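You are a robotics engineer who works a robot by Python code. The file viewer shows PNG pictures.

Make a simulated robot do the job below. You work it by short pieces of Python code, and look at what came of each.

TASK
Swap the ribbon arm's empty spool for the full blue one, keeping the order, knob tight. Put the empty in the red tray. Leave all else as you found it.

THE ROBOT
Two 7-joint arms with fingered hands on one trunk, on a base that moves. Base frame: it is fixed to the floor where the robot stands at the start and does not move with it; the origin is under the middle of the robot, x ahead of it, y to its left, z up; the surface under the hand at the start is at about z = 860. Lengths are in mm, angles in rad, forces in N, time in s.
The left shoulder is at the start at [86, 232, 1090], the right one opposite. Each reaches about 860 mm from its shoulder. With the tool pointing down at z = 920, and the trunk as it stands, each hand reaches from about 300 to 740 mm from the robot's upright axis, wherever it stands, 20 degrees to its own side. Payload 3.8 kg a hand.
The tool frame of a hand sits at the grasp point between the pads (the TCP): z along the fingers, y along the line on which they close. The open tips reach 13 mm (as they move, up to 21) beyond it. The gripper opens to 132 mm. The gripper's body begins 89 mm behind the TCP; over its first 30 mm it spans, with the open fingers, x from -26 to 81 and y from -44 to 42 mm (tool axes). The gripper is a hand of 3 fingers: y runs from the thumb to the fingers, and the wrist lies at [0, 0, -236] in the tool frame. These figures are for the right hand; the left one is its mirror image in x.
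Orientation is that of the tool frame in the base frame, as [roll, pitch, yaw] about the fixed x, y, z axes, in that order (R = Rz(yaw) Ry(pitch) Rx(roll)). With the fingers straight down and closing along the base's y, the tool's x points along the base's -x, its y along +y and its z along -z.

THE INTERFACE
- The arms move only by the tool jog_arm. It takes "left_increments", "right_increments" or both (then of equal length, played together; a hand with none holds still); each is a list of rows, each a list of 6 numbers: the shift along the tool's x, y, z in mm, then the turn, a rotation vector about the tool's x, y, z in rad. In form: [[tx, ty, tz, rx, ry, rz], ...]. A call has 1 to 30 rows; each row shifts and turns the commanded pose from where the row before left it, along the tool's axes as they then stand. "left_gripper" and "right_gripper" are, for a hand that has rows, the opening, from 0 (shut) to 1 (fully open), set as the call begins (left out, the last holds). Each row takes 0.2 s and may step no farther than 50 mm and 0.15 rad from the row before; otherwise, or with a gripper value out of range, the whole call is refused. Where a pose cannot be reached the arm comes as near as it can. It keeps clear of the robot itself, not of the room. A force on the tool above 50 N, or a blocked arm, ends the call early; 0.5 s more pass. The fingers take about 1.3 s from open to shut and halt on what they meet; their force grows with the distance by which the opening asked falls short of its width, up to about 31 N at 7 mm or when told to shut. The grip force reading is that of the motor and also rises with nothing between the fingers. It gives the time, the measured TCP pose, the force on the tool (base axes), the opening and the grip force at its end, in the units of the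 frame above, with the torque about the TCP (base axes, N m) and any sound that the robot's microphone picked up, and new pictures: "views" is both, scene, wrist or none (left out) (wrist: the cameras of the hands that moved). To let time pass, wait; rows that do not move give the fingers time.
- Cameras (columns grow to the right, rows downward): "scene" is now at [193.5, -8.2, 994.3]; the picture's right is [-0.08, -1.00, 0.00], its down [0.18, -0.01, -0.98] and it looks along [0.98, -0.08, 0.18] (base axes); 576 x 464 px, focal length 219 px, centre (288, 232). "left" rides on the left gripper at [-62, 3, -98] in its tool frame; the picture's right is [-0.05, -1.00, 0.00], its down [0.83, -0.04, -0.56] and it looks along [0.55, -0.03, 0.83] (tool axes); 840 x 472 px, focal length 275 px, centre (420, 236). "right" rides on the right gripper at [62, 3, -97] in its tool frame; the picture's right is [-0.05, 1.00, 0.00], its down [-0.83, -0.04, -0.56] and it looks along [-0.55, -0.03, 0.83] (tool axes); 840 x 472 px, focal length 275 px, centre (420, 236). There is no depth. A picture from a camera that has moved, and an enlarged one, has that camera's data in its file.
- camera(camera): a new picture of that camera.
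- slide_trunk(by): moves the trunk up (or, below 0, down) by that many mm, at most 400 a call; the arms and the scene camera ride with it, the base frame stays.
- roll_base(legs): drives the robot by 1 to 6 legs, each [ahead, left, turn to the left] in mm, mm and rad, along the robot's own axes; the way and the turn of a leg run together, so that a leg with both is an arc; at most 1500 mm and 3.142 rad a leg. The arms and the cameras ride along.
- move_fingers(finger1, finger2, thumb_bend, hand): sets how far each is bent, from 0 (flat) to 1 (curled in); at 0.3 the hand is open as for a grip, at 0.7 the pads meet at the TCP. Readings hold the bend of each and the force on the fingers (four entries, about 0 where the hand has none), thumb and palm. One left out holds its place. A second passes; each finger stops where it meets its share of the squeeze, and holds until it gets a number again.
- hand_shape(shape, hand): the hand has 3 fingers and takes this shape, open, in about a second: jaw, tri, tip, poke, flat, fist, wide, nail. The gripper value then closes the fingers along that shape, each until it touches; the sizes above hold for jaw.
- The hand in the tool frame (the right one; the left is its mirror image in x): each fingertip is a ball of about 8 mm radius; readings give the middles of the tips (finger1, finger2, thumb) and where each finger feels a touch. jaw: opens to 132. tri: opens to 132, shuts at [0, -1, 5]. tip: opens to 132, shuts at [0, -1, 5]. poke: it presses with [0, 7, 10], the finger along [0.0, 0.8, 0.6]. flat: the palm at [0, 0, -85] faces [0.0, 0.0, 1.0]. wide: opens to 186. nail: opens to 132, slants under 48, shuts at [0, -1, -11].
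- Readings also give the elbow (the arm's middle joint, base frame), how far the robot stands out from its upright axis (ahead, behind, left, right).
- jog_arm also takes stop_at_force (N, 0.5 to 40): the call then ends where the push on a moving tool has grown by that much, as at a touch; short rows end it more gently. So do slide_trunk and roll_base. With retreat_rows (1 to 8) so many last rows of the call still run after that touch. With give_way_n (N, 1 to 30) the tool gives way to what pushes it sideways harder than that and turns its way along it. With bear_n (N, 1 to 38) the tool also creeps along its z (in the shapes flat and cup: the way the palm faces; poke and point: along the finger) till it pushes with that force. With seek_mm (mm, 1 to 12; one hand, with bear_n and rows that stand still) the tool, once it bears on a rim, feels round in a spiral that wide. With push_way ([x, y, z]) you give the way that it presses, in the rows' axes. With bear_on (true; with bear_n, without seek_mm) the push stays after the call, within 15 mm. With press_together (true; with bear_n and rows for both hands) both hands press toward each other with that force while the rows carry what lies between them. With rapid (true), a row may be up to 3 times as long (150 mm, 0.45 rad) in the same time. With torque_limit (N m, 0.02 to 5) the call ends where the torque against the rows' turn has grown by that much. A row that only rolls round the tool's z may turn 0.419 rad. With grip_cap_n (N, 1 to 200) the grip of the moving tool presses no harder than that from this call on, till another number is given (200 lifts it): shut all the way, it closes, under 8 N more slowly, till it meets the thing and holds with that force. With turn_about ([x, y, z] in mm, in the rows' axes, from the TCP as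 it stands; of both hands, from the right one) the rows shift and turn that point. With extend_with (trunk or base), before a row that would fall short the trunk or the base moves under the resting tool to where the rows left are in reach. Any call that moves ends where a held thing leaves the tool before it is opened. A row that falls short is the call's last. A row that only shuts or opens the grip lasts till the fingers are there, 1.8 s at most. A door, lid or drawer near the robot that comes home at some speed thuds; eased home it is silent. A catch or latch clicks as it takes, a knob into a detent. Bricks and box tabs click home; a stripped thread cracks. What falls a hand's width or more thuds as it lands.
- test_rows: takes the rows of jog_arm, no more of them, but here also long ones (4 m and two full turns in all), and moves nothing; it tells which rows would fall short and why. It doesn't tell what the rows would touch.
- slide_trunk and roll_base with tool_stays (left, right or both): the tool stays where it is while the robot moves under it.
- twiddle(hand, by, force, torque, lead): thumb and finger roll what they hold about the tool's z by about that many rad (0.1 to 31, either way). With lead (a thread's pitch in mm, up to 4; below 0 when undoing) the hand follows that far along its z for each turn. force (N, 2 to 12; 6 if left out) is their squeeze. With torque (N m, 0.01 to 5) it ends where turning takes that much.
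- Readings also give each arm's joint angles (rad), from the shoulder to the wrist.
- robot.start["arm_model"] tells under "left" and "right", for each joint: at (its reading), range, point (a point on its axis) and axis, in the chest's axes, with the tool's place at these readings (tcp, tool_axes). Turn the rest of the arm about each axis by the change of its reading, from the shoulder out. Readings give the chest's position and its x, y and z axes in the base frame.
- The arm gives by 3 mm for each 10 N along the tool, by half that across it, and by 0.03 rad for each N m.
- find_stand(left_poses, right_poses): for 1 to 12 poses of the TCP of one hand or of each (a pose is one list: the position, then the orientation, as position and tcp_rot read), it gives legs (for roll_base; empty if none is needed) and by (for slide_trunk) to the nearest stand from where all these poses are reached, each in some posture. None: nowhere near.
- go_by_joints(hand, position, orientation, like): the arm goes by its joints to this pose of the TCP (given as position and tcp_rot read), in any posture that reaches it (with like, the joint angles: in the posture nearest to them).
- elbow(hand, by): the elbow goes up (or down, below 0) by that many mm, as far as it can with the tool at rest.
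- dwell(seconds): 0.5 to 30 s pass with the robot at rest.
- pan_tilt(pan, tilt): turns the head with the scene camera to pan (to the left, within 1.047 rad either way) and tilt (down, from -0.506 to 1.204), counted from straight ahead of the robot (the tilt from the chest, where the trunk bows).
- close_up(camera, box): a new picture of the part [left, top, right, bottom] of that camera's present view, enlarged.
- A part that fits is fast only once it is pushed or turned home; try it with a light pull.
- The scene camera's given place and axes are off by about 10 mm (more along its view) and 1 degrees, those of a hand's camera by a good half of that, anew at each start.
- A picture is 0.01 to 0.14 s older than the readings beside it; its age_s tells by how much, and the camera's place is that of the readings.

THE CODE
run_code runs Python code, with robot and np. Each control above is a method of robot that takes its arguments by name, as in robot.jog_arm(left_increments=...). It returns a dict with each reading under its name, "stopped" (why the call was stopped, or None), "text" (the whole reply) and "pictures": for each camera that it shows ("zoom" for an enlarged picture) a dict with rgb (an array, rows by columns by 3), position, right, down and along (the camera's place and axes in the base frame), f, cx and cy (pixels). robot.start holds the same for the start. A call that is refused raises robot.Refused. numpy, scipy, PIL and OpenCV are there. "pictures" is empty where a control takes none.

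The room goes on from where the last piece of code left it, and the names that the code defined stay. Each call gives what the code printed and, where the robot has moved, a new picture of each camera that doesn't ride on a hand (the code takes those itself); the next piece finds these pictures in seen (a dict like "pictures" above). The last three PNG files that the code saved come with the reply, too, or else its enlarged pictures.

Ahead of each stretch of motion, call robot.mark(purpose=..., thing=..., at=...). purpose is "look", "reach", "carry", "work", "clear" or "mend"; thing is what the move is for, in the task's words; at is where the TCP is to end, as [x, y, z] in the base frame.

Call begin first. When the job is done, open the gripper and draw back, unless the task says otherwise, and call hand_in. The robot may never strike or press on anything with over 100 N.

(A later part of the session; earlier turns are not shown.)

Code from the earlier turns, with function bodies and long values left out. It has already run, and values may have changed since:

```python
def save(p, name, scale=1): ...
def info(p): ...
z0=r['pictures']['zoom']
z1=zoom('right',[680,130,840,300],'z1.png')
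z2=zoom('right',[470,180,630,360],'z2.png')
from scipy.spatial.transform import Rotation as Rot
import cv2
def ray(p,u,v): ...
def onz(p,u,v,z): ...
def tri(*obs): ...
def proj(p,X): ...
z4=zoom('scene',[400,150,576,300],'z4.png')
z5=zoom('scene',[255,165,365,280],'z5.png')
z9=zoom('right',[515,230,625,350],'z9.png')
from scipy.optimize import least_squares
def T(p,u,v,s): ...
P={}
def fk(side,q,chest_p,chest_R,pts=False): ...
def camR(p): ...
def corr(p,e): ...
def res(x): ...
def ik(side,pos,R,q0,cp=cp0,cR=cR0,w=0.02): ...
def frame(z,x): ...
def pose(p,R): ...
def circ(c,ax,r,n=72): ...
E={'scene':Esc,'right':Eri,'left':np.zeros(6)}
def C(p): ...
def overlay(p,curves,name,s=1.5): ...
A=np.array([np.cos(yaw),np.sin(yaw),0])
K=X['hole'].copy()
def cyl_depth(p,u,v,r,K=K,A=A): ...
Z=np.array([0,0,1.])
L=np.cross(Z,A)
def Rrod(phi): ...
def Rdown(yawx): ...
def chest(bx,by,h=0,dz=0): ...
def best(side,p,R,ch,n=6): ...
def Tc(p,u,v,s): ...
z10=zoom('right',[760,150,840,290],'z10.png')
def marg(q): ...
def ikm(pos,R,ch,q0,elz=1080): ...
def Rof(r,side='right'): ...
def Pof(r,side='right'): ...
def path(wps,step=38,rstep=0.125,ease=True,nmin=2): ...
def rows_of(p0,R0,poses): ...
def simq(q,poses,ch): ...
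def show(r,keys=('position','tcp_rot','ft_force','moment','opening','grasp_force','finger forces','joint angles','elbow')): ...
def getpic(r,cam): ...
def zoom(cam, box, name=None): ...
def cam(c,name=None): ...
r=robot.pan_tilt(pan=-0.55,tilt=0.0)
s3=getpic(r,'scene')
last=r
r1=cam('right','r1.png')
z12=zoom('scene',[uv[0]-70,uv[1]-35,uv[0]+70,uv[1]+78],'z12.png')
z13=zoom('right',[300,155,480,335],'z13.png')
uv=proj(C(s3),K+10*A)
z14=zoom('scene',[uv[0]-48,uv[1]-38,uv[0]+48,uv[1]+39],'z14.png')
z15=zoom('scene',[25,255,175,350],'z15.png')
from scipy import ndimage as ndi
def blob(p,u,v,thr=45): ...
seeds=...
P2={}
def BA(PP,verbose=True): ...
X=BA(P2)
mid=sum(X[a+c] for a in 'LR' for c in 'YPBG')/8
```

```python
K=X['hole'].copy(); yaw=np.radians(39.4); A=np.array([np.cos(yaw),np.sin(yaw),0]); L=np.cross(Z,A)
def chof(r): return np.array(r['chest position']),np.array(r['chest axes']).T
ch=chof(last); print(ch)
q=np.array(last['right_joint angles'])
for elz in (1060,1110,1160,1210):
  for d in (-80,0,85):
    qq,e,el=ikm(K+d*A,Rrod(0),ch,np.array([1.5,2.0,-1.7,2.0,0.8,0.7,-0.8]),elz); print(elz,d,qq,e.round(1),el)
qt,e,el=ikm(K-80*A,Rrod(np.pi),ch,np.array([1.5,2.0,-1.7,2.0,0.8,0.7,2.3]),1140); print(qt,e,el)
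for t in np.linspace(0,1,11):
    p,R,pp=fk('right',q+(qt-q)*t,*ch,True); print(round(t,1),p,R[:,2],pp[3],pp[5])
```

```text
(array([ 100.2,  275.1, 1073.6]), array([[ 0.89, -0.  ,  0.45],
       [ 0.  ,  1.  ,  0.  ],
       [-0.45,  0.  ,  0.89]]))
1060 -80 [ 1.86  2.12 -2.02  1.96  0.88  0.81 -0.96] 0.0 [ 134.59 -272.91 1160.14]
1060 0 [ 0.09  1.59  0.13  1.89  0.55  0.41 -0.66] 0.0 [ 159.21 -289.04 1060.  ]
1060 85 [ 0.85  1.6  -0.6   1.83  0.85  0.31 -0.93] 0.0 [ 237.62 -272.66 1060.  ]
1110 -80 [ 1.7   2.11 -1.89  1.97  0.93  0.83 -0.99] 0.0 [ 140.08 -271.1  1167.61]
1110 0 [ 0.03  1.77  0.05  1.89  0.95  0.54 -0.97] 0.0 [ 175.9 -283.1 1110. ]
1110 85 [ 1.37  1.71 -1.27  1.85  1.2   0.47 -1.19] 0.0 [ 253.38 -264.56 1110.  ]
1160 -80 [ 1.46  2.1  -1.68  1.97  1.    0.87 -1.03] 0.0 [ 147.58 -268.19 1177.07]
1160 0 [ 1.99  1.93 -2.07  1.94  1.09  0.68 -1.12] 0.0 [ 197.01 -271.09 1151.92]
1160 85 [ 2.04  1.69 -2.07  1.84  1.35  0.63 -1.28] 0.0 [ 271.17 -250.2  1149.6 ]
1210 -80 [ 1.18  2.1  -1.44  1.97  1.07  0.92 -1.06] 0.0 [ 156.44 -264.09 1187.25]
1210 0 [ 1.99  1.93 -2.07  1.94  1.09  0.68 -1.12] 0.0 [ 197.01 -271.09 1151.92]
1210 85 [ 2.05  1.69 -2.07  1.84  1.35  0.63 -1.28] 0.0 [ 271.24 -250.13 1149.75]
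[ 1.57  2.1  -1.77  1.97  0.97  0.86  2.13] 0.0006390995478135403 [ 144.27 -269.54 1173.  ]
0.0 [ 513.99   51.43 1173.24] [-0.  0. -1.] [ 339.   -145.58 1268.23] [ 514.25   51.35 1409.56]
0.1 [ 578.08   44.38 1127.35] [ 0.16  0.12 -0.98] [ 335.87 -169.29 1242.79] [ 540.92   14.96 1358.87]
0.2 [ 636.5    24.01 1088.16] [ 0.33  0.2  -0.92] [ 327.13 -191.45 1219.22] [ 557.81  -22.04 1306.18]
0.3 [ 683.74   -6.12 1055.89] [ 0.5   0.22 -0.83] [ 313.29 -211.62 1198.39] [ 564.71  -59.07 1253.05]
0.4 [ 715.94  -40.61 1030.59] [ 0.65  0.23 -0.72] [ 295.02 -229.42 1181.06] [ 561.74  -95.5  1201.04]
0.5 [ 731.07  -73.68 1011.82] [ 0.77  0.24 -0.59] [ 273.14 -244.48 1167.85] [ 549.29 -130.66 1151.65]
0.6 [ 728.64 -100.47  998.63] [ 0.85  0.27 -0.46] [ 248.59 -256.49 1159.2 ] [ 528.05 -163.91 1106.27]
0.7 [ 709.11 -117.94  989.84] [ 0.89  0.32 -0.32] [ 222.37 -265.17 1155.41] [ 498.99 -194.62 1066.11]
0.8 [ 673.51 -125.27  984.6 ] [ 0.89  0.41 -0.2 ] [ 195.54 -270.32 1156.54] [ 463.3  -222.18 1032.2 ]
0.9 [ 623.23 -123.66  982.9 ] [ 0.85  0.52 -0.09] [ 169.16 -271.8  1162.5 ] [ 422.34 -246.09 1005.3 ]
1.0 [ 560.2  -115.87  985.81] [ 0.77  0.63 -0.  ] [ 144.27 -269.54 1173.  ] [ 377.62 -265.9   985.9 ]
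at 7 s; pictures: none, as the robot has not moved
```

```python
def segd(p,a,b):
    t=np.clip((p-a)@(b-a)/((b-a)@(b-a)),0,1); return np.linalg.norm(p-(a+t*(b-a)))
def clear(p,R,op=132):
    h=op/2+8
    pts=[(p+R@np.array(v),rr) for v,rr in [([12,h,8],10),([-12,h,8],10),([0,-h,8],10),([0,h,-40],22),([0,-h,-40],16),([0,0,-110],48),([62,0,-100],24),([0,0,-200],48)]]
    return min(min(segd(x,K+25*A,K+170*A)-31-rr, np.linalg.norm(x-K-8*A)-21-rr) for x,rr in pts), min(x[2]-rr-861 for x,rr in pts)
for qm in ([1.75,2.15,-1.7,2.15,1.6,-0.35,1.2],[1.9,2.2,-1.75,2.1,1.6,-0.3,1.2],[1.9,2.15,-1.75,2.0,1.5,-0.25,1.3]):
    qm=np.array(qm); print(qm)
    for t in np.linspace(0,1,6):
        p,R,pp=fk('right',qm+(qt-qm)*t,*ch,True); print('  ',round(t,1),p,R[:,2],R[:,0],pp[3],np.round(clear(p,R)))
```

```text
[ 1.75  2.15 -1.7   2.15  1.6  -0.35  1.2 ]
   0.0 [ 544.67 -157.27  869.32] [ 0.65  0.2  -0.73] [0.48 0.64 0.6 ] [ 129.93 -268.72 1174.07] [ 98. -31.]
   0.2 [ 574.68 -164.14  892.84] [ 0.78  0.23 -0.58] [0.4  0.53 0.74] [ 132.92 -268.82 1174.25] [97. -7.]
   0.4 [ 591.95 -162.19  919.38] [ 0.86  0.28 -0.42] [0.28 0.42 0.86] [ 135.86 -268.95 1174.22] [84. 24.]
   0.6 [ 595.45 -151.89  945.43] [ 0.89  0.38 -0.26] [0.15 0.3  0.94] [ 138.74 -269.11 1174.  ] [54. 57.]
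   0.8 [ 584.77 -135.32  968.13] [ 0.86  0.5  -0.12] [0.05 0.16 0.99] [ 141.55 -269.31 1173.6 ] [49. 72.]
   1.0 [ 560.2  -115.87  985.81] [ 0.77  0.63 -0.  ] [-0. -0.  1.] [ 144.27 -269.54 1173.  ] [78. 77.]
[ 1.9   2.2  -1.75  2.1   1.6  -0.3   1.2 ]
   0.0 [ 575.38 -183.77  926.64] [ 0.78  0.17 -0.61] [0.41 0.6  0.69] [ 112.91 -269.   1168.37] [109.  22.]
   0.2 [ 595.4  -186.54  942.41] [ 0.86  0.19 -0.47] [0.32 0.51 0.8 ] [ 119.22 -268.91 1170.91] [81. 40.]
   0.4 [ 604.75 -179.16  958.15] [ 0.91  0.26 -0.33] [0.21 0.41 0.89] [ 125.6  -268.9  1172.64] [56. 61.]
   0.6 [ 602.41 -162.91  971.43] [ 0.91  0.36 -0.2 ] [0.1  0.29 0.95] [ 131.95 -269.   1173.56] [37. 82.]
   0.8 [ 587.62 -140.54  980.76] [ 0.86  0.49 -0.09] [0.02 0.15 0.99] [ 138.2  -269.21 1173.67] [43. 82.]
   1.0 [ 560.2  -115.87  985.81] [ 0.77  0.63 -0.  ] [-0. -0.  1.] [ 144.27 -269.54 1173.  ] [78. 77.]
[ 1.9   2.15 -1.75  2.    1.5  -0.25  1.3 ]
   0.0 [ 604.99 -214.47  938.76] [ 0.82  0.11 -0.56] [0.4  0.59 0.71] [ 128.93 -270.77 1166.9 ] [103.  31.]
   0.2 [ 616.14 -206.58  951.02] [ 0.89  0.17 -0.43] [0.3  0.51 0.81] [ 131.92 -270.38 1168.89] [80. 47.]
   0.4 [ 617.91 -190.68  962.76] [ 0.92  0.25 -0.31] [0.18 0.41 0.89] [ 134.99 -270.06 1170.49] [55. 65.]
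   0.6 [ 609.44 -168.45  972.71] [ 0.91  0.37 -0.19] [0.08 0.3  0.95] [ 138.1  -269.81 1171.71] [35. 82.]
   0.8 [ 590.2  -142.46  980.31] [ 0.86  0.5  -0.09] [0.01 0.16 0.99] [ 141.21 -269.63 1172.54] [41. 81.]
   1.0 [ 560.2  -115.87  985.81] [ 0.77  0.63 -0.  ] [-0. -0.  1.] [ 144.27 -269.54 1173.  ] [78. 77.]
at 7 s; pictures: none, as the robot has not moved
```

```python
qn=np.array(last['right_joint angles'])
def jp(q0,q1,n=13): return [fk('right',q0+(q1-q0)*t,*ch) for t in np.linspace(0,1,n)]
def cost(qm):
    a=jp(qn,qm); b=jp(qm,qt,7); ps=np.array([x[0] for x in a+b[1:]])
    ln=np.linalg.norm(np.diff(ps,axis=0),axis=1).sum()
    cl=min(min(clear(*x)) for x in a); cl2=min(min(clear(*x)) for x in b)
    return ln+10*max(0,80-cl)+10*max(0,55-cl2)+2000*np.maximum(0,0.3-marg(qm)).sum()+2000*max(0,0.4-qm[5])+30*np.abs(qm-qt).sum()
from scipy.optimize import minimize
s_=minimize(cost,np.array([2.2,2.0,-1.8,2.2,1.3,0.5,1.8]),method='Powell',options=dict(maxfev=1500,xtol=0.02,ftol=0.003)); qm=s_.x; print(qm,s_.fun)
for x in jp(qn,qm,9)+jp(qm,qt,5): print(x[0],x[1][:,2],np.round(clear(*x)))
```

```text
[ 2.46  2.1  -2.09  2.21  1.66  0.4   2.13] 554.4199949285222
[ 513.99   51.43 1173.24] [-0.  0. -1.] [181. 294.]
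[ 559.77   54.47 1143.85] [ 0.17  0.15 -0.97] [137. 250.]
[ 601.99   51.05 1123.39] [ 0.34  0.27 -0.9 ] [102. 213.]
[ 636.21   42.88 1111.27] [ 0.5   0.37 -0.78] [ 83. 190.]
[ 659.17   31.86 1106.9 ] [ 0.64  0.44 -0.63] [ 80. 185.]
[ 668.85   19.38 1109.77] [ 0.75  0.5  -0.44] [ 90. 200.]
[ 664.21    5.87 1119.36] [ 0.81  0.53 -0.23] [ 93. 232.]
[ 645.     -9.2  1134.95] [0.84 0.54 0.  ] [ 90. 226.]
[ 611.48  -27.11 1155.24] [0.83 0.51 0.24] [ 80. 198.]
[ 611.48  -27.11 1155.24] [0.83 0.51 0.24] [ 80. 198.]
[ 614.29  -59.8  1118.44] [0.84 0.5  0.22] [ 72. 166.]
[ 606.66  -84.61 1077.96] [0.84 0.52 0.17] [ 68. 134.]
[ 588.85 -102.61 1033.56] [0.82 0.57 0.1 ] [ 65. 104.]
[ 560.2  -115.87  985.81] [ 0.77  0.63 -0.  ] [78. 77.]
at 7 s; pictures: none, as the robot has not moved
```

```python
pm=np.array([578,-92,1140.]); Rm=Rrod(np.pi)@Rot.from_rotvec([0,0.08,0]).as_matrix()
qm2,e,el=ikm(pm,Rm,ch,qm,1150); print(qm2,e,el,Rm[:,2])
cl=[min(clear(*x)) for x in jp(qn,qm2,21)]; print(np.round(cl))
for x in jp(qn,qm2,6): print(x[0])
if min(cl)>65 and e<1 and qm2[5]>0.3:
    robot.mark(purpose='reach', thing='the knob of the ribbon arm', at=[float(v) for v in K-4*A])
    r=robot.go_by_joints(hand='right',position=pm.tolist(),orientation=Rot.from_matrix(Rm).as_euler('xyz').tolist(),like=qm2.tolist()); show(r); last=r
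    print(r['chest position'],r['chest axes'])
    r2=cam('right','r2.png')
```

```text
[ 1.66  2.24 -1.42  2.03  0.86  0.63  2.53] 0.003050320587339102 [ 106.3  -259.57 1193.51] [0.77 0.63 0.08]
[181. 153. 125.  99.  74.  52.  35.  25.  22.  26.  35.  45.  56.  63.  70.  79.  88.  97. 109. 125. 130.]
[ 513.99   51.43 1173.24]
[ 629.23   18.74 1120.45]
[ 706.99  -48.98 1107.98]
[ 722.03 -109.16 1123.98]
[ 675.26 -124.11 1143.17]
[ 578.  -92. 1140.]
at 7 s; pictures: none, as the robot has not moved
```

```python
qm=np.array([2.46,2.12,-2.09,2.23,1.6,0.45,2.0])
pm,Rm=fk('right',qm,*ch); print(pm,Rm[:,2])
cl=[min(clear(*x)) for x in jp(qn,qm,21)]; print(np.round(cl))
if min(cl)>65:
    robot.mark(purpose='reach', thing='the knob of the ribbon arm', at=[float(v) for v in K-4*A])
    r=robot.go_by_joints(hand='right',position=pm.tolist(),orientation=Rot.from_matrix(Rm).as_euler('xyz').tolist(),like=qm.tolist()); show(r); last=r
    print(r['chest position'],r['chest axes'])
    r2=cam('right','r2.png')
```

```text
[ 599.86  -22.76 1167.1 ] [0.8  0.53 0.29]
[181. 162. 144. 127. 111.  98.  87.  79.  75.  73.  73.  76.  81.  89.  99.  98.  98. 101. 105. 103. 102.]
Traceback (most recent call last):
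  File "code20", line 7, in <module>
    r=robot.go_by_joints(hand='right',position=pm.tolist(),orientation=Rot.from_matrix(Rm).as_euler('xyz').tolist(),like=qm.tolist()); show(r); last=r
Refused: it found no way there; nothing moved
at 7 s; pictures: scene
```

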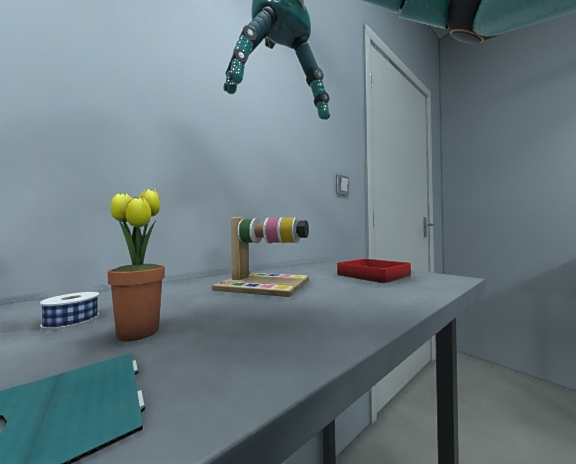

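```python
def cost(qm):
    a=jp(qn,qm); b=jp(qm,qt,7); ps=np.array([x[0] for x in a+b[1:]])
    ln=np.linalg.norm(np.diff(ps,axis=0),axis=1).sum()
    cl=min(min(clear(*x)) for x in a); cl2=min(min(clear(*x)) for x in b)
    pa=np.array([x[0] for x in a]); sink=min(pa[0,2],pa[-1,2])-pa[:,2].min()
    return ln+10*max(0,75-cl)+10*max(0,55-cl2)+2000*np.maximum(0,0.3-marg(qm)).sum()+2000*max(0,0.4-qm[5])+20*np.abs(qm-qt).sum()+20*max(0,sink-28)
s_=minimize(cost,np.array([2.46,2.1,-2.09,2.21,1.66,0.4,2.13]),method='Nelder-Mead',options=dict(maxfev=1500,xatol=0.01,fatol=0.5,initial_simplex=np.vstack([qm,qm+0.15*np.eye(7)]))); qm=s_.x; print(qm,s_.fun)
for x in jp(qn,qm,9)+jp(qm,qt,5): print(x[0],x[1][:,2],np.round(clear(*x)))
print(fk('right',qm,*ch,True)[2])
```

```text
[ 2.67  2.14 -2.13  2.17  1.64  0.4   2.13] 617.461761624951
[ 513.99   51.43 1173.24] [-0.  0. -1.] [181. 294.]
[ 559.61   53.73 1154.12] [ 0.19  0.15 -0.97] [144. 259.]
[ 602.63   49.1  1145.64] [ 0.38  0.28 -0.88] [114. 233.]
[ 637.81   39.25 1146.48] [ 0.56  0.37 -0.74] [101. 221.]
[ 661.3    26.17 1155.03] [ 0.7   0.44 -0.56] [105. 229.]
[ 670.59   11.42 1169.63] [ 0.8   0.49 -0.34] [127. 256.]
[ 664.33   -4.37 1188.61] [ 0.85  0.52 -0.1 ] [147. 291.]
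[ 642.06  -21.53 1210.19] [0.84 0.52 0.15] [150. 272.]
[ 604.09  -41.22 1232.15] [0.78 0.48 0.4 ] [156. 244.]
[ 604.09  -41.22 1232.15] [0.78 0.48 0.4 ] [156. 244.]
[ 613.38  -70.05 1176.48] [0.81 0.48 0.34] [127. 200.]
[ 609.67  -90.98 1116.29] [0.83 0.51 0.25] [102. 157.]
[ 592.45 -105.5  1052.11] [0.82 0.56 0.14] [ 72. 116.]
[ 560.2  -115.87  985.81] [ 0.77  0.63 -0.  ] [78. 77.]
[[ 118.14  101.21 1064.59]
 [ 143.09   43.63 1093.29]
 [ 135.39  -52.19 1103.85]
 [ 146.87 -277.85 1130.95]
 [ 244.01 -255.72 1136.12]
 [ 419.37 -154.71 1138.13]
 [ 462.34 -128.29 1159.96]]
at 7 s; pictures: none, as the robot has not moved
```

```python
p0,R0=Pof(last),Rof(last)
def test(wps,**k):
    ps=path([(p0,R0)]+wps,**k); rows=rows_of(p0,R0,ps)
    t=robot.test_rows(right_increments=rows); print(len(rows),t['text']); return t
t=test([(K-80*A,Rrod(0))]); print(t.keys())
qs=np.array([2.25,2.12,-1.95,2.2,1.6,0.0,1.0]); ps_,Rs_=fk('right',qs,*ch); print(ps_,Rs_[:,2])
qh=(qn+qs)/2; ph,Rh=fk('right',qh,*ch); print(ph,Rh[:,2])
qs2=qs+np.array([-0.1,0,0,-0.03,-0.05,0.3,0.4]); p2_,R2_=fk('right',qs2,*ch); print(p2_,R2_[:,2])
t=test([(ph,Rh),(ps_,Rs_),(p2_,R2_),(K-80*A,Rrod(np.pi))],step=45,rstep=0.14)
```

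```text
15 right hand would fall short: row 15 (row 15: joint 1, 2, 3, 7 at its end (1 is at the shoulder); short by 8.0 mm and 0.052 rad; another posture of the arm reaches the last pose; with extend_with the robot looks for a place from which the rows are in reach)
right fingertips at the last pose, as now bent (base frame): [[517.0, -55.0, 975.0], [517.0, -55.0, 999.0], [611.0, -171.0, 986.0]]
dict_keys(['stopped', 'text', 'right hand would fall short', 'right fingertips at the last pose, as now bent (base frame)', 'pictures'])
[ 613.65  -54.36 1033.52] [ 0.86  0.46 -0.22]
[ 639.24   -3.05 1055.5 ] [ 0.53  0.33 -0.78]
[ 618.32  -71.57 1059.51] [ 0.89  0.46 -0.01]
24 right hand would fall short: row 23 (row 23: joint 1, 3, 5 at its end (1 is at the shoulder); short by 22.0 mm and 0.052 rad; another posture of the arm reaches the last pose; with extend_with the robot looks for a place from which the rows are in reach)
right fingertips at the last pose, as now bent (base frame): [[611.0, -169.0, 998.0], [611.0, -169.0, 974.0], [515.0, -55.0, 987.0]]
at 7 s; pictures: scene
```

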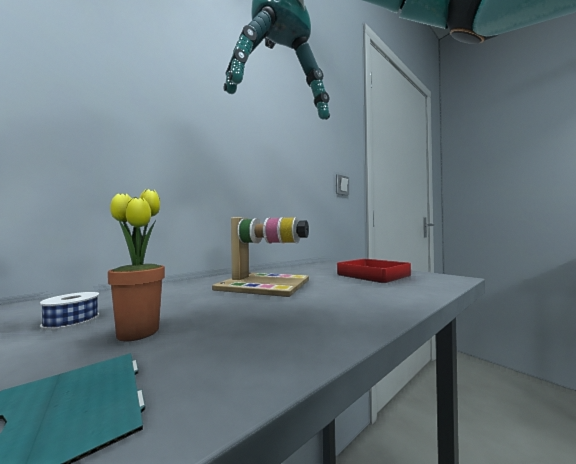

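```python
OP=66
def cost2(v,full=False):
    qm=np.array([v[0],v[1],v[2],v[3],1.75,-0.3,1.3])
    pm,Rm=fk('right',qm,*ch); b=jp(qm,qt,9); a=path([(p0,R0),(pm,Rm)],step=60,rstep=0.4,ease=False)
    ps=np.array([p0]+[x[0] for x in a+b[1:]]); ln=np.linalg.norm(np.diff(ps,axis=0),axis=1).sum()
    cl=min(min(clear(*x,op=OP)) for x in a+b); pb=np.array([x[0] for x in b]); sink=min(pb[0,2],pb[-1,2])-pb[:,2].min()
    if full: return qm,a,b
    return ln+10*max(0,60-cl)+2000*np.maximum(0,0.25-marg(qm)).sum()+20*np.abs(qm-qt).sum()+20*max(0,sink-25)
v0=np.array([2.25,2.25,-1.95,2.2]); s_=minimize(cost2,v0,method='Nelder-Mead',options=dict(maxfev=500,xatol=0.01,fatol=0.5,initial_simplex=np.vstack([v0,v0+0.1*np.eye(4)])))
qm,a,b=cost2(s_.x,True); print(qm,s_.fun)
for x in a+b: print(x[0],x[1][:,2],np.round(clear(*x,op=OP)))
pm,Rm=fk('right',qm,*ch); t=test([(pm,Rm)])
```

```text
[ 2.31  2.32 -1.86  2.09  1.75 -0.3   1.3 ] 691.089102151616
[ 525.94   17.72 1156.29] [ 0.04  0.23 -0.97] [161. 268.]
[ 537.67  -15.36 1139.18] [ 0.14  0.42 -0.9 ] [139. 244.]
[ 549.41  -48.44 1122.06] [ 0.3   0.55 -0.78] [117. 222.]
[ 561.15  -81.52 1104.95] [ 0.48  0.6  -0.64] [102. 204.]
[ 572.88 -114.6  1087.84] [ 0.66  0.55 -0.51] [ 85. 190.]
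[ 584.62 -147.68 1070.73] [ 0.82  0.42 -0.39] [ 73. 180.]
[ 596.36 -180.76 1053.61] [ 0.92  0.22 -0.32] [ 74. 171.]
[ 596.36 -180.76 1053.61] [ 0.92  0.22 -0.32] [ 74. 171.]
[ 606.69 -191.01 1052.37] [ 0.95  0.19 -0.26] [ 78. 170.]
[ 613.65 -194.82 1050.27] [ 0.96  0.19 -0.2 ] [ 79. 164.]
[ 617.   -192.3  1046.32] [ 0.96  0.22 -0.15] [ 75. 154.]
[ 616.29 -183.98 1039.77] [ 0.96  0.27 -0.1 ] [ 65. 142.]
[ 610.89 -170.82 1030.2 ] [ 0.94  0.35 -0.06] [ 52. 128.]
[ 600.11 -154.09 1017.63] [ 0.9   0.44 -0.03] [ 41. 112.]
[ 583.34 -135.25 1002.53] [ 0.85  0.53 -0.01] [40. 95.]
[ 560.2  -115.87  985.81] [ 0.77  0.63 -0.  ] [59. 77.]
24 every row is in reach
right fingertips at the last pose, as now bent (base frame): [[626.0, -244.0, 1080.0], [620.0, -252.0, 1058.0], [577.0, -110.0, 1037.0]]
at 7 s; pictures: scene
```

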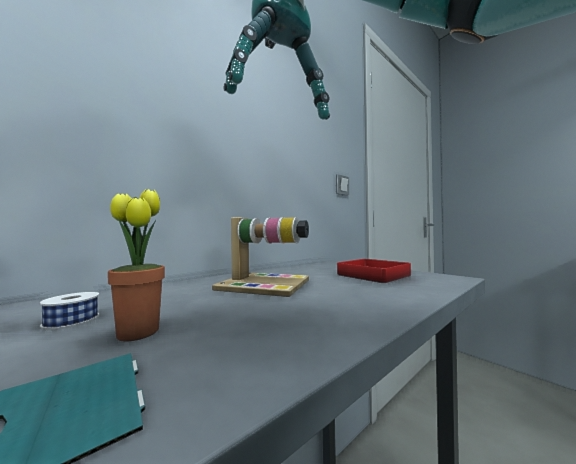

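```python
def jog(poses,grip=None,start=None,quiet=False,**kw):
    global last
    p0,R0=start if start is not None else (Pof(last),Rof(last))
    rows=rows_of(p0,R0,poses); r=None
    for i in range(0,len(rows),30):
        a=dict(right_increments=rows[i:i+30],**kw)
        if grip is not None and i==0: a['right_gripper']=float(grip)
        r=robot.jog_arm(**a); last=r
        if r['stopped']: break
    if not quiet:
        show(r); pe,Re=poses[-1]; print('  err',Pof(r)-pe,Rot.from_matrix(Rof(r)@Re.T).as_rotvec().round(4).tolist())
    return r
def go(wps,grip=None,step=38,rstep=0.125,ease=True,hold=0,**kw):
    ps=path([(Pof(last),Rof(last))]+wps,step=step,rstep=rstep,ease=ease)
    return jog(ps+[ps[-1]]*hold,grip=grip,**kw)
robot.mark(purpose='reach', thing='the knob of the ribbon arm', at=[float(v) for v in K-4*A])
r=go([(pm,Rm)],grip=0.5,step=42,rstep=0.138)
ch=chof(last); print(ch[0],last['right_fingertips'],last['right_bend'])
r2=cam('right','r2.png')
qn=np.array(last['right_joint angles'])
def ik_near(p,R,like):
    def f(q):
        pp,RR=fk('right',q,*ch); return np.concatenate([(pp-p),Rot.from_matrix(RR@R.T).as_rotvec()*300,0.5*(q-like)])
    return least_squares(f,like).x
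qt=ik_near(K-75*A,Rrod(np.pi),np.array([1.9,2.1,-2.0,1.97,0.9,0.8,2.2])); print(qt)
for x in jp(qn,qt,9): print(x[0],x[1][:,2],np.round(clear(*x,op=OP)))
```

```text
t 11.3 stopped None
  position [595.8, -178.7, 1054.6] | tcp_rot [2.545, -1.178, 0.874] | ft_force [0.5, 1.3, -0.1] | moment [0.02, -0.02, 0.01] | opening 65.8 | grasp_force 0.1 | finger forces [0.0, 0.0, 0.1, 0.1, 0.0, 0.0] | joint angles [1.81, 2.299, -1.504, 2.1, 2.26, -0.124, 0.916] | elbow [83.7, -259.7, 1184.0]
  > right joints allow a turn about the tool's z of: [2.618, -4.363]
  err [-0.56  2.06  0.99] [0.0022, -0.0005, 0.0015]
[  99.5  274.9 1074.2] [[12.2, 41.4, 5.8], [-12.2, 41.0, 5.1], [0.0, -41.5, 4.0]] [0.5, 0.5, 0.5]
[ 1.88  2.11 -2.03  1.96  0.9   0.8   2.17]
[ 594.16 -178.8  1055.96] [ 0.92  0.23 -0.32] [ 75. 173.]
[ 604.65 -195.64 1050.26] [ 0.95  0.18 -0.26] [ 81. 168.]
[ 612.06 -204.63 1046.38] [ 0.97  0.16 -0.2 ] [ 86. 160.]
[ 616.2  -205.36 1042.83] [ 0.97  0.17 -0.14] [ 85. 149.]
[ 616.6  -198.04 1038.07] [ 0.97  0.22 -0.08] [ 77. 138.]
[ 612.51 -183.47 1030.76] [ 0.95  0.3  -0.03] [ 62. 125.]
[ 603.01 -163.04 1019.87] [ 0.92  0.4  -0.  ] [ 46. 111.]
[ 587.14 -138.68 1004.87] [0.86 0.51 0.01] [39. 94.]
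[ 564.07 -112.69  985.81] [0.77 0.63 0.  ] [54. 77.]
at 11 s; pictures: scene, r2.png
```

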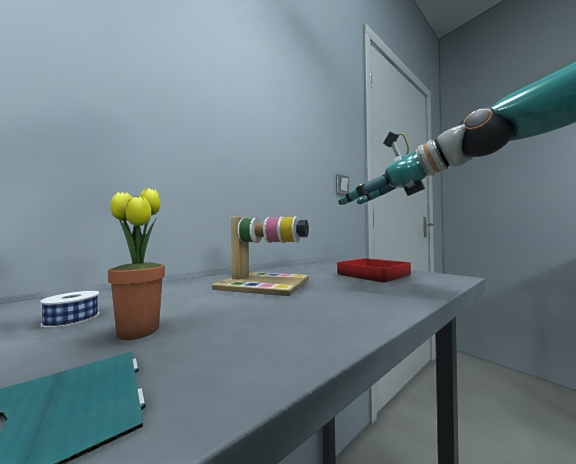

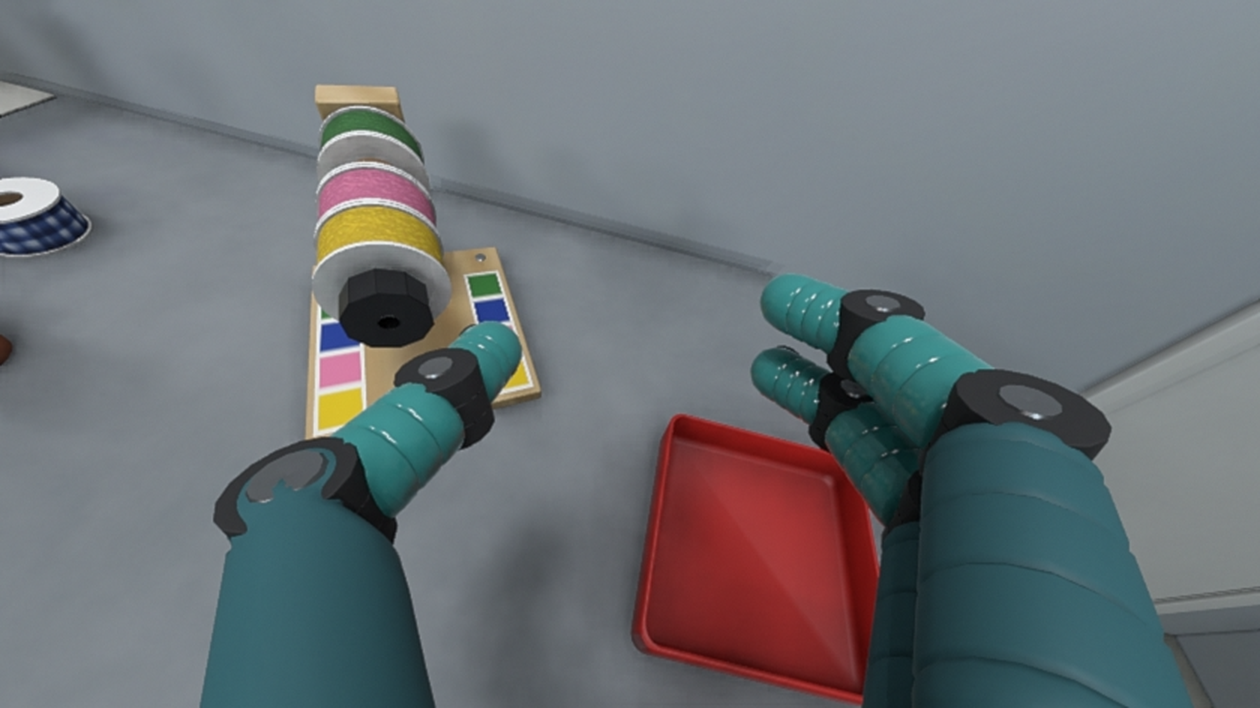

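```python
z16=zoom('right',[180,45,380,300],'z16.png')
z17=zoom('scene',[325,100,485,229],'z17.png')
for k in ('hole','LY','LP','RG','RB','scrR'): print(k,proj(C(z16),X[k])*1.3)
```

```text
hole [506.46 396.7 ]
LY [425.85 536.58]
LP [425.26 475.53]
RG [654.95 342.14]
RB [666.02 384.48]
scrR [647.5  298.53]
at 11 s; pictures: z16.png, z17.png
```

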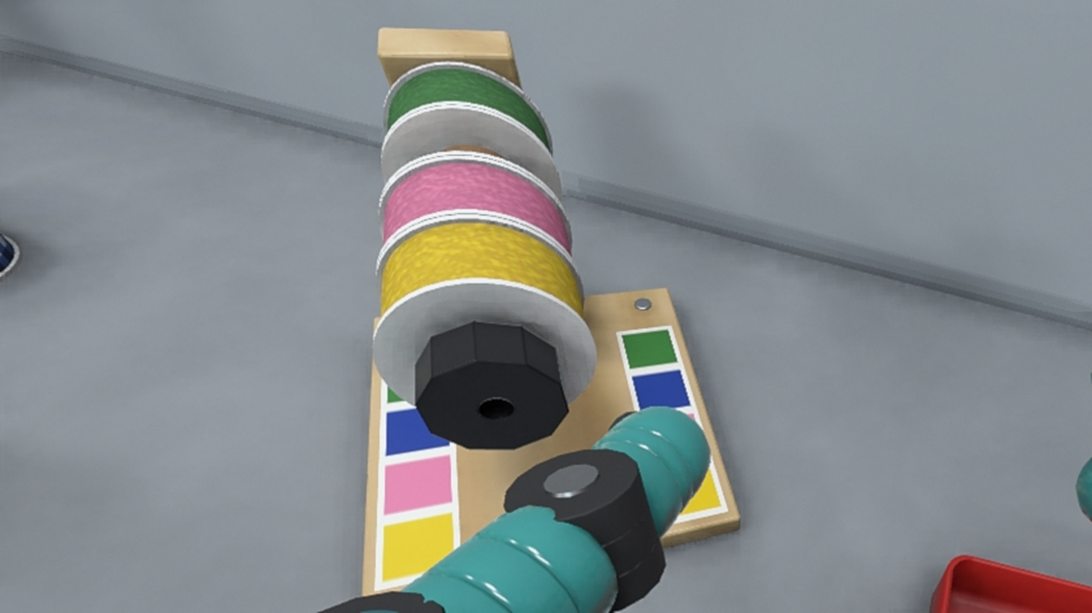

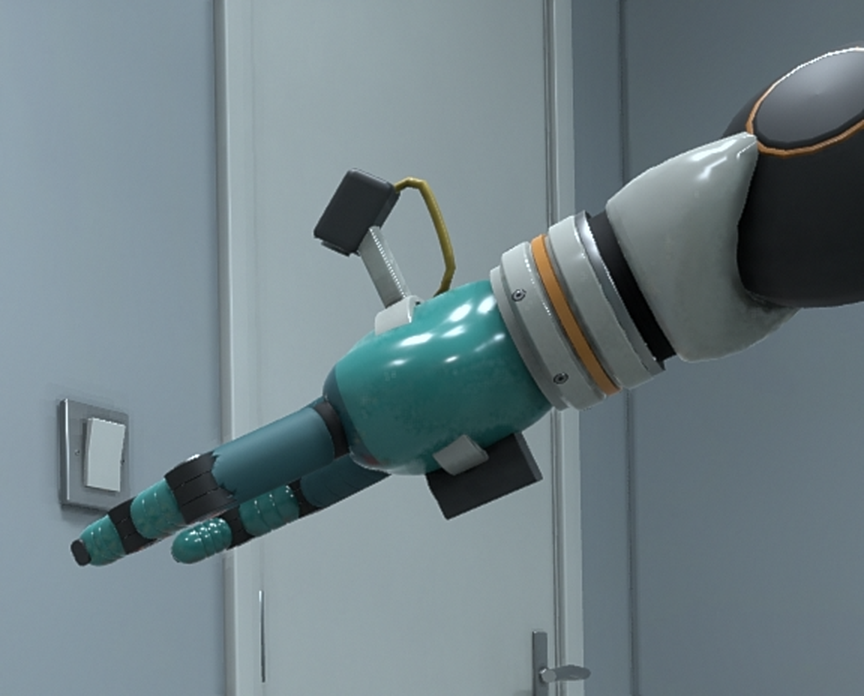

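```python
P2['hole'].append(T(z16,496,408,1.3)); P2['scrR']=P2['scrR']+[T(z16,642.5,304,1.3)]
for k,(u,v) in {'LP':(419,483),'RG':(649,348),'RB':(661,389)}.items():
    o,n=blob(z16,u/1.3,v/1.3); print(k,o[1]*1.3,o[2]*1.3); P2[k].append(o)
X=BA(P2); K=X['hole'].copy()
pt=K-75*A; Rt=Rrod(np.pi)
robot.mark(purpose='reach', thing='the knob of the ribbon arm', at=[float(v) for v in K+3*A])
r=robot.go_by_joints(hand='right',position=pt.tolist(),orientation=Rot.from_matrix(Rt).as_euler('xyz').tolist(),like=qt.tolist()); show(r); last=r
print(Pof(r)-pt,Rot.from_matrix(Rof(r)@Rt.T).as_rotvec().round(4).tolist())
r3=cam('right','r3.png')
```

```text
LP 417.80338345864664 485.1576262083781
RG 649.1998249708286 349.3366977829638
RB 661.2765674814027 390.92630180658875
[6.24 2.55 5.9 ] [ 0.31 -0.1   0.85] [-2.28 -1.52  6.3 ] [ 0.49  0.06 -0.47] 10.976432377314335
LY [616.16   2.13 869.  ] [0.3, 0.2, 0.1, 0.2]
LP [641.    22.82 869.03] [0.2, 0.3, 0.4, 0.1, 0.5, 0.6]
LB [666.61  43.51 869.  ] [0.1, 0.3, 0.1, 0.4]
LG [691.8   64.38 869.  ] [0.2, 0.2, 0.1, 0.4]
RY [686.36 -83.   869.01] [0.1, 0.1, 0.1, 0.0]
RP [711.64 -62.23 869.  ] [0.1, 0.2, 0.1, 0.0, 0.2]
RB [736.96 -41.63 869.  ] [0.2, 0.2, 0.2, 0.2, 0.1, 0.3]
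RG [761.98 -20.76 868.99] [0.0, 0.2, 0.3, 0.3]
hole [622.28 -64.08 982.18] [0.2, 0.5, 0.1, 0.1, 0.1, 0.2, 0.3, 0.3, 0.2]
scrL [717.52  90.07 870.2 ] [0.4, 0.4, 0.2, 0.3]
scrR [792.15   0.2  869.88] [0.6, 0.6, 0.6, 0.2, 0.3]
spool [664.53 312.66 888.6 ] [1.1, 0.4, 0.1, 0.7]
card [507.56 232.73 859.6 ] [0.2, 0.1, 0.1, 0.2, 0.2]
yaw 39.451556810424236 39.57276290429857 pitch 32.64922505547672 width 110.42235639034632
t 13.7 stopped None
  position [564.5, -111.6, 982.1] | tcp_rot [-0.353, -1.567, -2.095] | ft_force [-0.5, -0.3, -0.6] | moment [0.01, -0.01, 0.01] | opening 65.8 | grasp_force 0.0 | finger forces [0.0, 0.0, 0.0, 0.0, 0.1, 0.0] | joint angles [1.752, 2.089, -1.941, 1.969, 0.944, 0.826, 2.124] | elbow [145.5, -273.9, 1166.3]
[ 0.18  0.09 -0.08] [0.0033, -0.0019, 0.0059]
at 14 s; pictures: scene, r3.png
```

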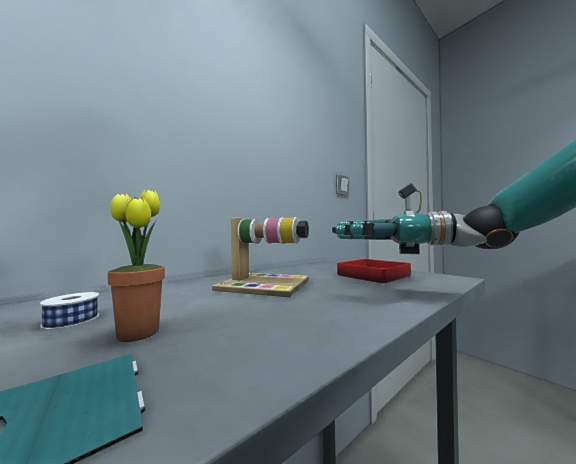

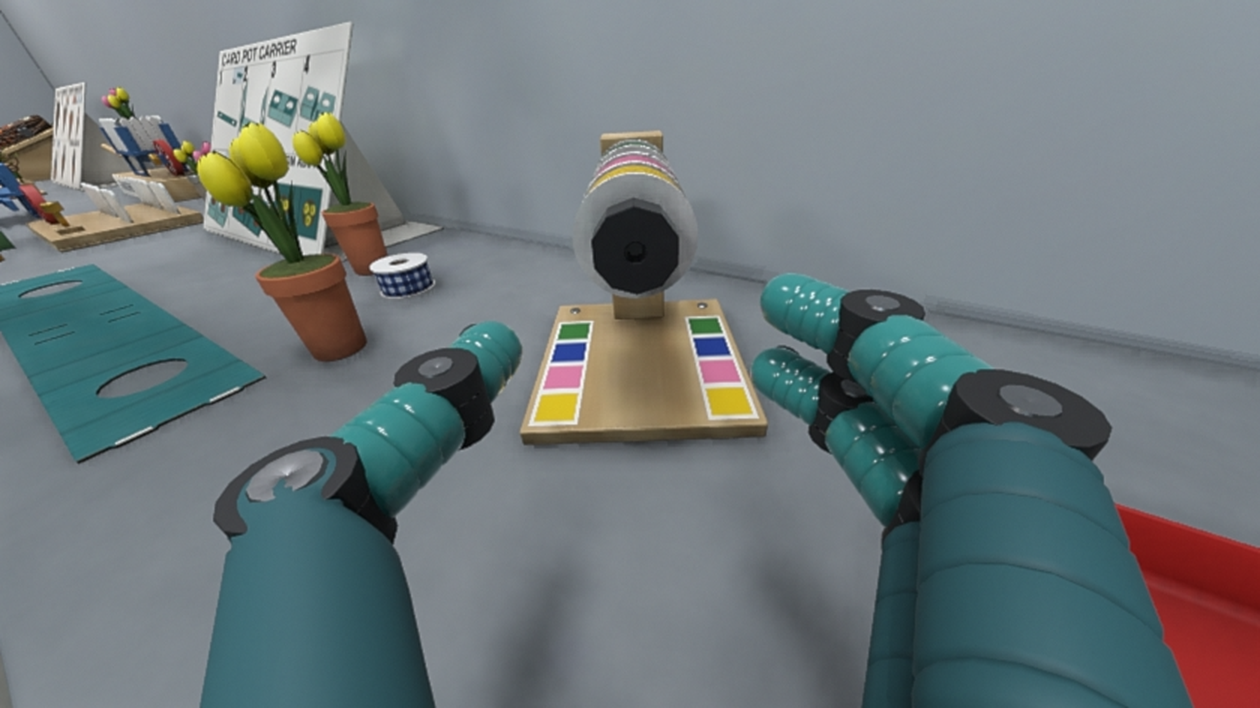

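```python
z18=zoom('right',[335,80,525,305],'z18.png')
z19=zoom('scene',[280,190,376,267],'z19.png')
tips=Pof(last)+np.array(last['right_fingertips'])@Rof(last).T
def ball(p,c,r=8): return circ(c,np.array(c)-np.array(C(p)['position']),r)
overlay(z19,[ball(z19,t) for t in tips]+[circ(K,A,19),circ(K,A,4.3),circ(K+16*A,A,19)],'o1.png')
overlay(r3,[ball(r3,t) for t in tips]+[circ(K,A,19),circ(K,A,4.3)],'o2.png')
save(z18,'z18.png',1.3)
for k in ('hole','LY','LP','LB','LG','RY','RP','RB','RG','scrL','scrR'): print(k,proj(C(z18),X[k])*1.3)
```

```text
hole [533.75 248.4 ]
LY [389.14 525.17]
LP [400.95 471.  ]
LB [412.08 425.28]
LG [420.53 386.98]
RY [700.44 514.95]
RP [683.77 460.61]
RB [670.36 415.7 ]
RG [658.24 378.01]
scrL [421.55 349.21]
scrR [653.24 340.3 ]
at 14 s; pictures: o1.png, o2.png, z18.png
```

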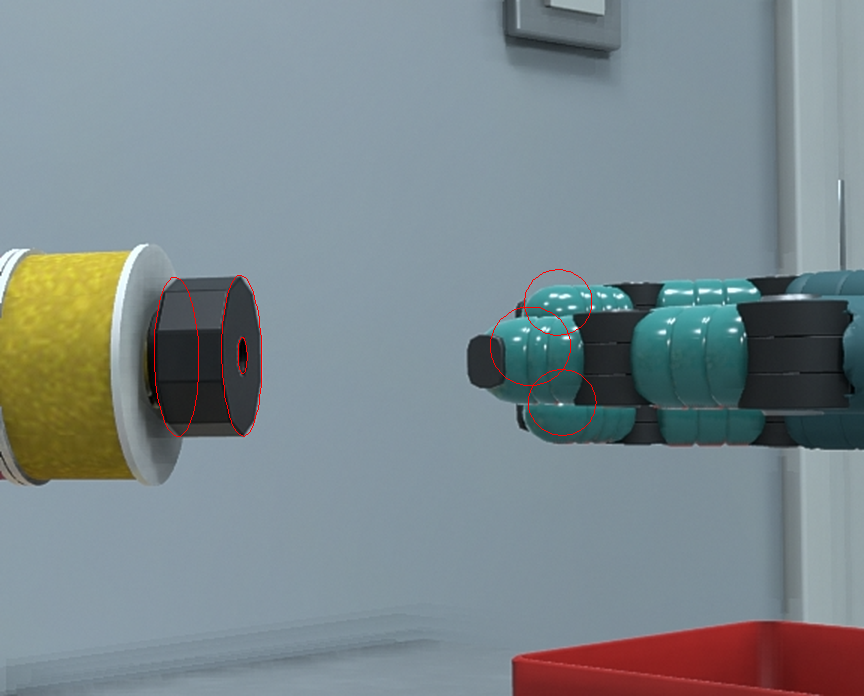

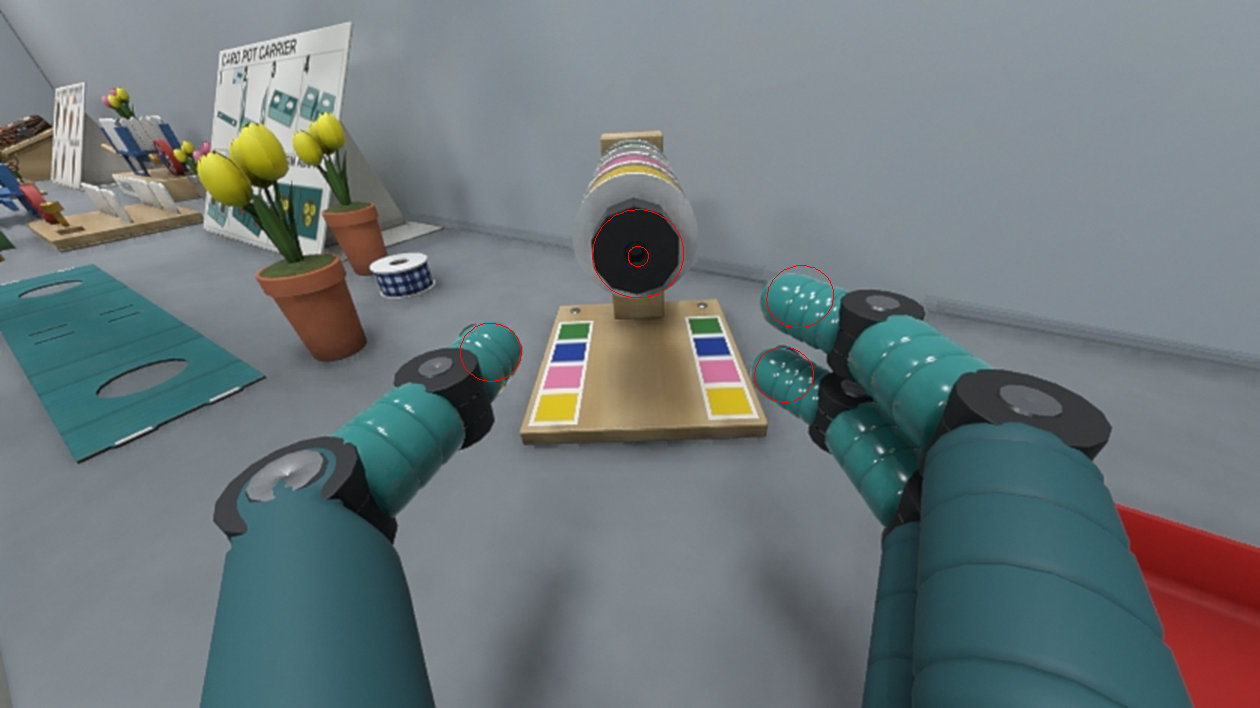

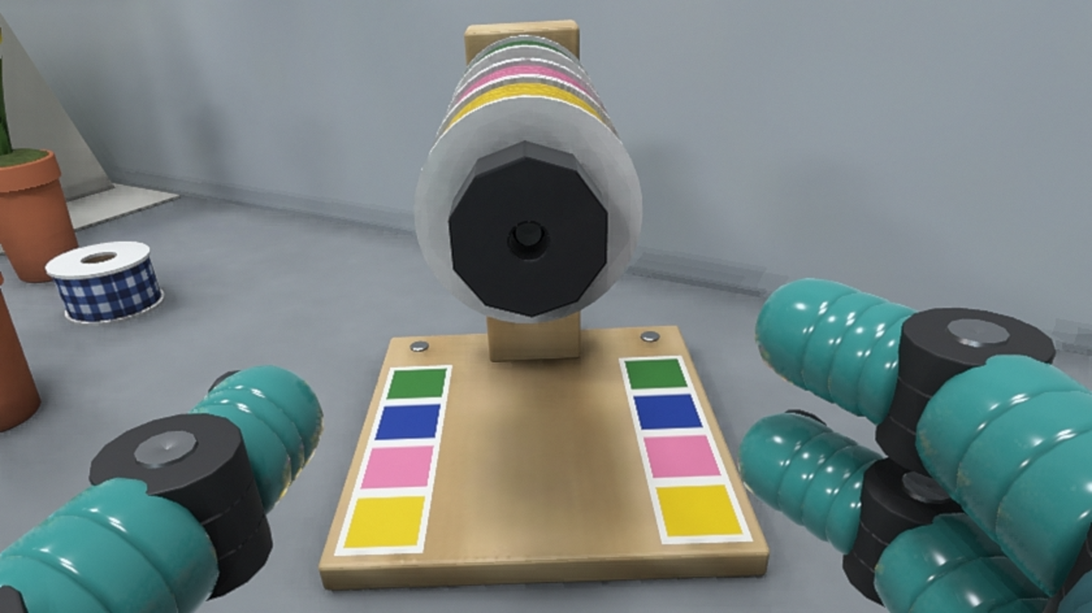

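```python
P2['hole']+= [T(z18,528.5,239,1.3),T(z19,243,355.5,1.5)]; P2['scrR'].append(T(z18,650,337,1.3)); P2['scrL'].append(T(z18,419,346,1.3)); P2['spool'].append(T(z18,99,258,1.3))
for k,(u,v) in {'LY':(386,522),'LP':(398,467),'LB':(409,422),'LG':(418,384),'RY':(699,511),'RP':(683,456),'RB':(667,412),'RG':(656,374)}.items():
    o,n=blob(z18,u/1.3,v/1.3); P2[k].append(o)
tt=np.array([[12,41.2,5.2],[-12,41.2,5.2],[0,-41.4,4.1]]); tips=Pof(last)+tt@Rof(last).T
KN=[(T(z19,533,361,1.5),tips[2],0.7),(T(z19,559,317,1.5),tips[0],1.0),(T(z19,559,411,1.5),tips[1],1.0),
    (T(z18,808,332,1.3),tips[0],1.2),(T(z18,788,461,1.3),tips[1],1.2),(T(z18,273,415,1.3),tips[2],1.2)]
def BA(PP,verbose=True):
    names=list(PP); poses={}
    key=lambda p:(p['cam'],)+tuple(np.round(np.array(p['position'])/3).astype(int))
    for k in names:
        for p,u,v in PP[k]: poses.setdefault(key(p),len(poses))
    for (p,u,v),_,_ in KN: poses.setdefault(key(p),len(poses))
    n0=12+3*len(names)
    def cams(x):
        EE={'scene':x[:6],'right':x[6:12]}; cache={}
        def g(p):
            if id(p) not in cache:
                i=poses[key(p)]; cache[id(p)]=corr(p,EE[p['cam']]+x[n0+6*i:n0+6*i+6])
            return cache[id(p)]
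        return g
    def res(x):
        out=[x[:2]/6,x[2:3]/10,x[3:6]/0.012,x[6:9]/4,x[9:12]/0.007,(x[n0:].reshape(-1,6)/np.array([.5,.5,.5,.0015,.0015,.0015])).ravel()]
        XX={}; g=cams(x)
        for i,k in enumerate(names):
            XX[k]=x[12+3*i:15+3*i]
            for p,u,v in PP[k]: out.append((proj(g(p),XX[k])-[u,v])/p['f']/(0.001 if p['f']>500 else 0.003))
        for (p,u,v),Y,sg in KN:
            out.append((proj(g(p),Y)-[u,v])/p['f']*np.linalg.norm(Y-p['position'])/sg)
        zs=np.array([XX[k][2] for k in ('LY','LP','LB','LG','RY','RP','RB','RG')]); out.append((zs-zs.mean())/0.2)
        return np.concatenate(out)
    x0=np.concatenate([E['scene'],E['right']]+[tri(*[(C(p),u,v) for p,u,v in PP[k]])[0] for k in names]+[np.zeros(6*len(poses))])
    sol=least_squares(res,x0,loss='soft_l1',x_scale='jac',max_nfev=25); x=sol.x
    XX={k:x[12+3*i:15+3*i] for i,k in enumerate(names)}
    E['scene']=x[:6]; E['right']=x[6:12]
    if verbose:
        print(x[:3],np.degrees(x[3:6]),x[6:9],np.degrees(x[9:12]),sol.cost)
        for k in XX: print(k,XX[k],tri(*[(C(p),u,v) for p,u,v in PP[k]])[1])
        d=XX['LG']+XX['RG']-XX['LY']-XX['RY']; d2=sum(XX['L'+c]-XX['R'+c] for c in 'YPBG')
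        print('yaw',np.degrees(np.arctan2(d[1],d[0])),np.degrees(np.arctan2(d2[1],d2[0]))-90,'pitch',np.linalg.norm(d)/6,'width',np.linalg.norm(d2)/4)
        for (p,u,v),Y,sg in KN: print('known',(proj(C(p),Y)-[u,v])/p['f']*np.linalg.norm(Y-p['position']))
        print((x[n0:].reshape(-1,6)*[1,1,1,1000,1000,1000]))
    return XX
X=BA(P2); K=X['hole'].copy()
```

```text
[ 6.2  -0.18  5.76] [0.32 0.02 0.87] [-2.52 -1.29  4.78] [ 0.53  0.06 -0.36] 25.01956528561702
LY [614.58   1.48 872.02] [0.6, 0.6, 0.4, 0.8, 0.6]
LP [639.57  22.14 872.08] [0.4, 0.5, 0.7, 0.5, 1.0, 0.6, 0.6]
LB [664.86  42.76 872.07] [0.5, 0.6, 0.4, 0.8, 0.4]
LG [690.04  63.51 872.09] [0.6, 0.6, 0.4, 0.7, 0.4]
RY [684.32 -83.48 872.07] [0.3, 0.2, 0.2, 0.4, 0.6]
RP [709.54 -62.69 872.07] [0.2, 0.3, 0.3, 0.4, 0.7, 0.7]
RB [734.77 -42.12 872.1 ] [0.1, 0.2, 0.3, 0.3, 0.4, 0.4, 0.9]
RG [759.79 -21.36 872.11] [0.4, 0.4, 0.8, 0.6, 0.6]
hole [620.74 -64.5  984.92] [0.5, 0.9, 0.1, 0.1, 0.5, 0.4, 0.5, 0.5, 0.3, 0.7, 0.3]
scrL [715.88  89.08 873.38] [0.7, 0.4, 0.5, 0.2, 0.2]
scrR [789.67  -0.53 873.17] [0.7, 0.9, 0.8, 0.6, 0.3, 1.1]
spool [663.06 311.2  891.83] [0.8, 1.1, 0.7, 0.3, 1.2]
card [506.73 231.91 862.74] [0.1, 0.1, 0.5, 0.3, 0.5]
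yaw 39.44015403589851 39.44705713291134 pitch 32.571970391785946 width 109.925323795287
known [-1.54 -0.22]
known [-0.66 -0.54]
known [-0.34  0.55]
known [ 2.47 -1.11]
known [ 1.6 -0.2]
known [-0.06  1.11]
[[-0.08 -0.04  0.09 -0.27 -0.27  0.14]
 [ 0.08  0.06 -0.33 -0.1   0.51 -0.74]
 [ 0.3   0.04 -0.17  0.05  0.5  -0.14]
 [-0.23  0.13 -0.01 -0.31 -1.31 -0.52]
 [ 0.35 -0.02  0.22  0.62  1.15  0.64]
 [-0.07  0.01  0.02  0.32  0.05  0.21]
 [-0.2  -0.21  0.14  0.09 -0.37  0.36]
 [-0.08 -0.01  0.07 -0.02 -0.26 -0.06]]
at 14 s; pictures: none, as the robot has not moved
```

```python
yaw=np.radians(39.45); A=np.array([np.cos(yaw),np.sin(yaw),0]); L=np.cross(Z,A); B=np.array([A,L,Z])
def rel(p): return B@(np.array(p)-K)
phi=np.pi+np.radians(36)
robot.mark(purpose='reach', thing='the knob of the ribbon arm', at=[float(v) for v in K+2*A])
r=go([(K-15*A,Rrod(phi)),(K+2*A,Rrod(phi))],grip=0.44,step=16,rstep=0.13)
print(rel(Pof(r)),r['right_fingertips'])
r4=cam('right','r4.png')
z20=zoom('scene',[262,190,358,267],'z20.png')
```

```text
t 15.7 stopped None
  position [621.9, -63.5, 985.7] | tcp_rot [-1.579, -0.944, -0.873] | ft_force [0.5, -0.4, 0.7] | moment [0.0, -0.02, 0.01] | opening 57.4 | grasp_force 0.1 | finger forces [0.1, 0.1, 0.0, 0.1, 0.1, 0.1] | joint angles [1.752, 1.927, -1.827, 1.953, 1.114, 0.668, 2.641] | elbow [198.4, -274.7, 1153.0]
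  > right joints allow a turn about the tool's z of: [0.349, -5.585]
  err [-0.38 -0.27  0.78] [-0.0042, 0.0027, 0.0026]
[1.53 0.03 0.78] [[11.6, 36.3, 5.3], [-12.7, 36.9, 5.0], [-0.8, -37.5, 3.0]]
at 16 s; pictures: scene, r4.png, z20.png
```

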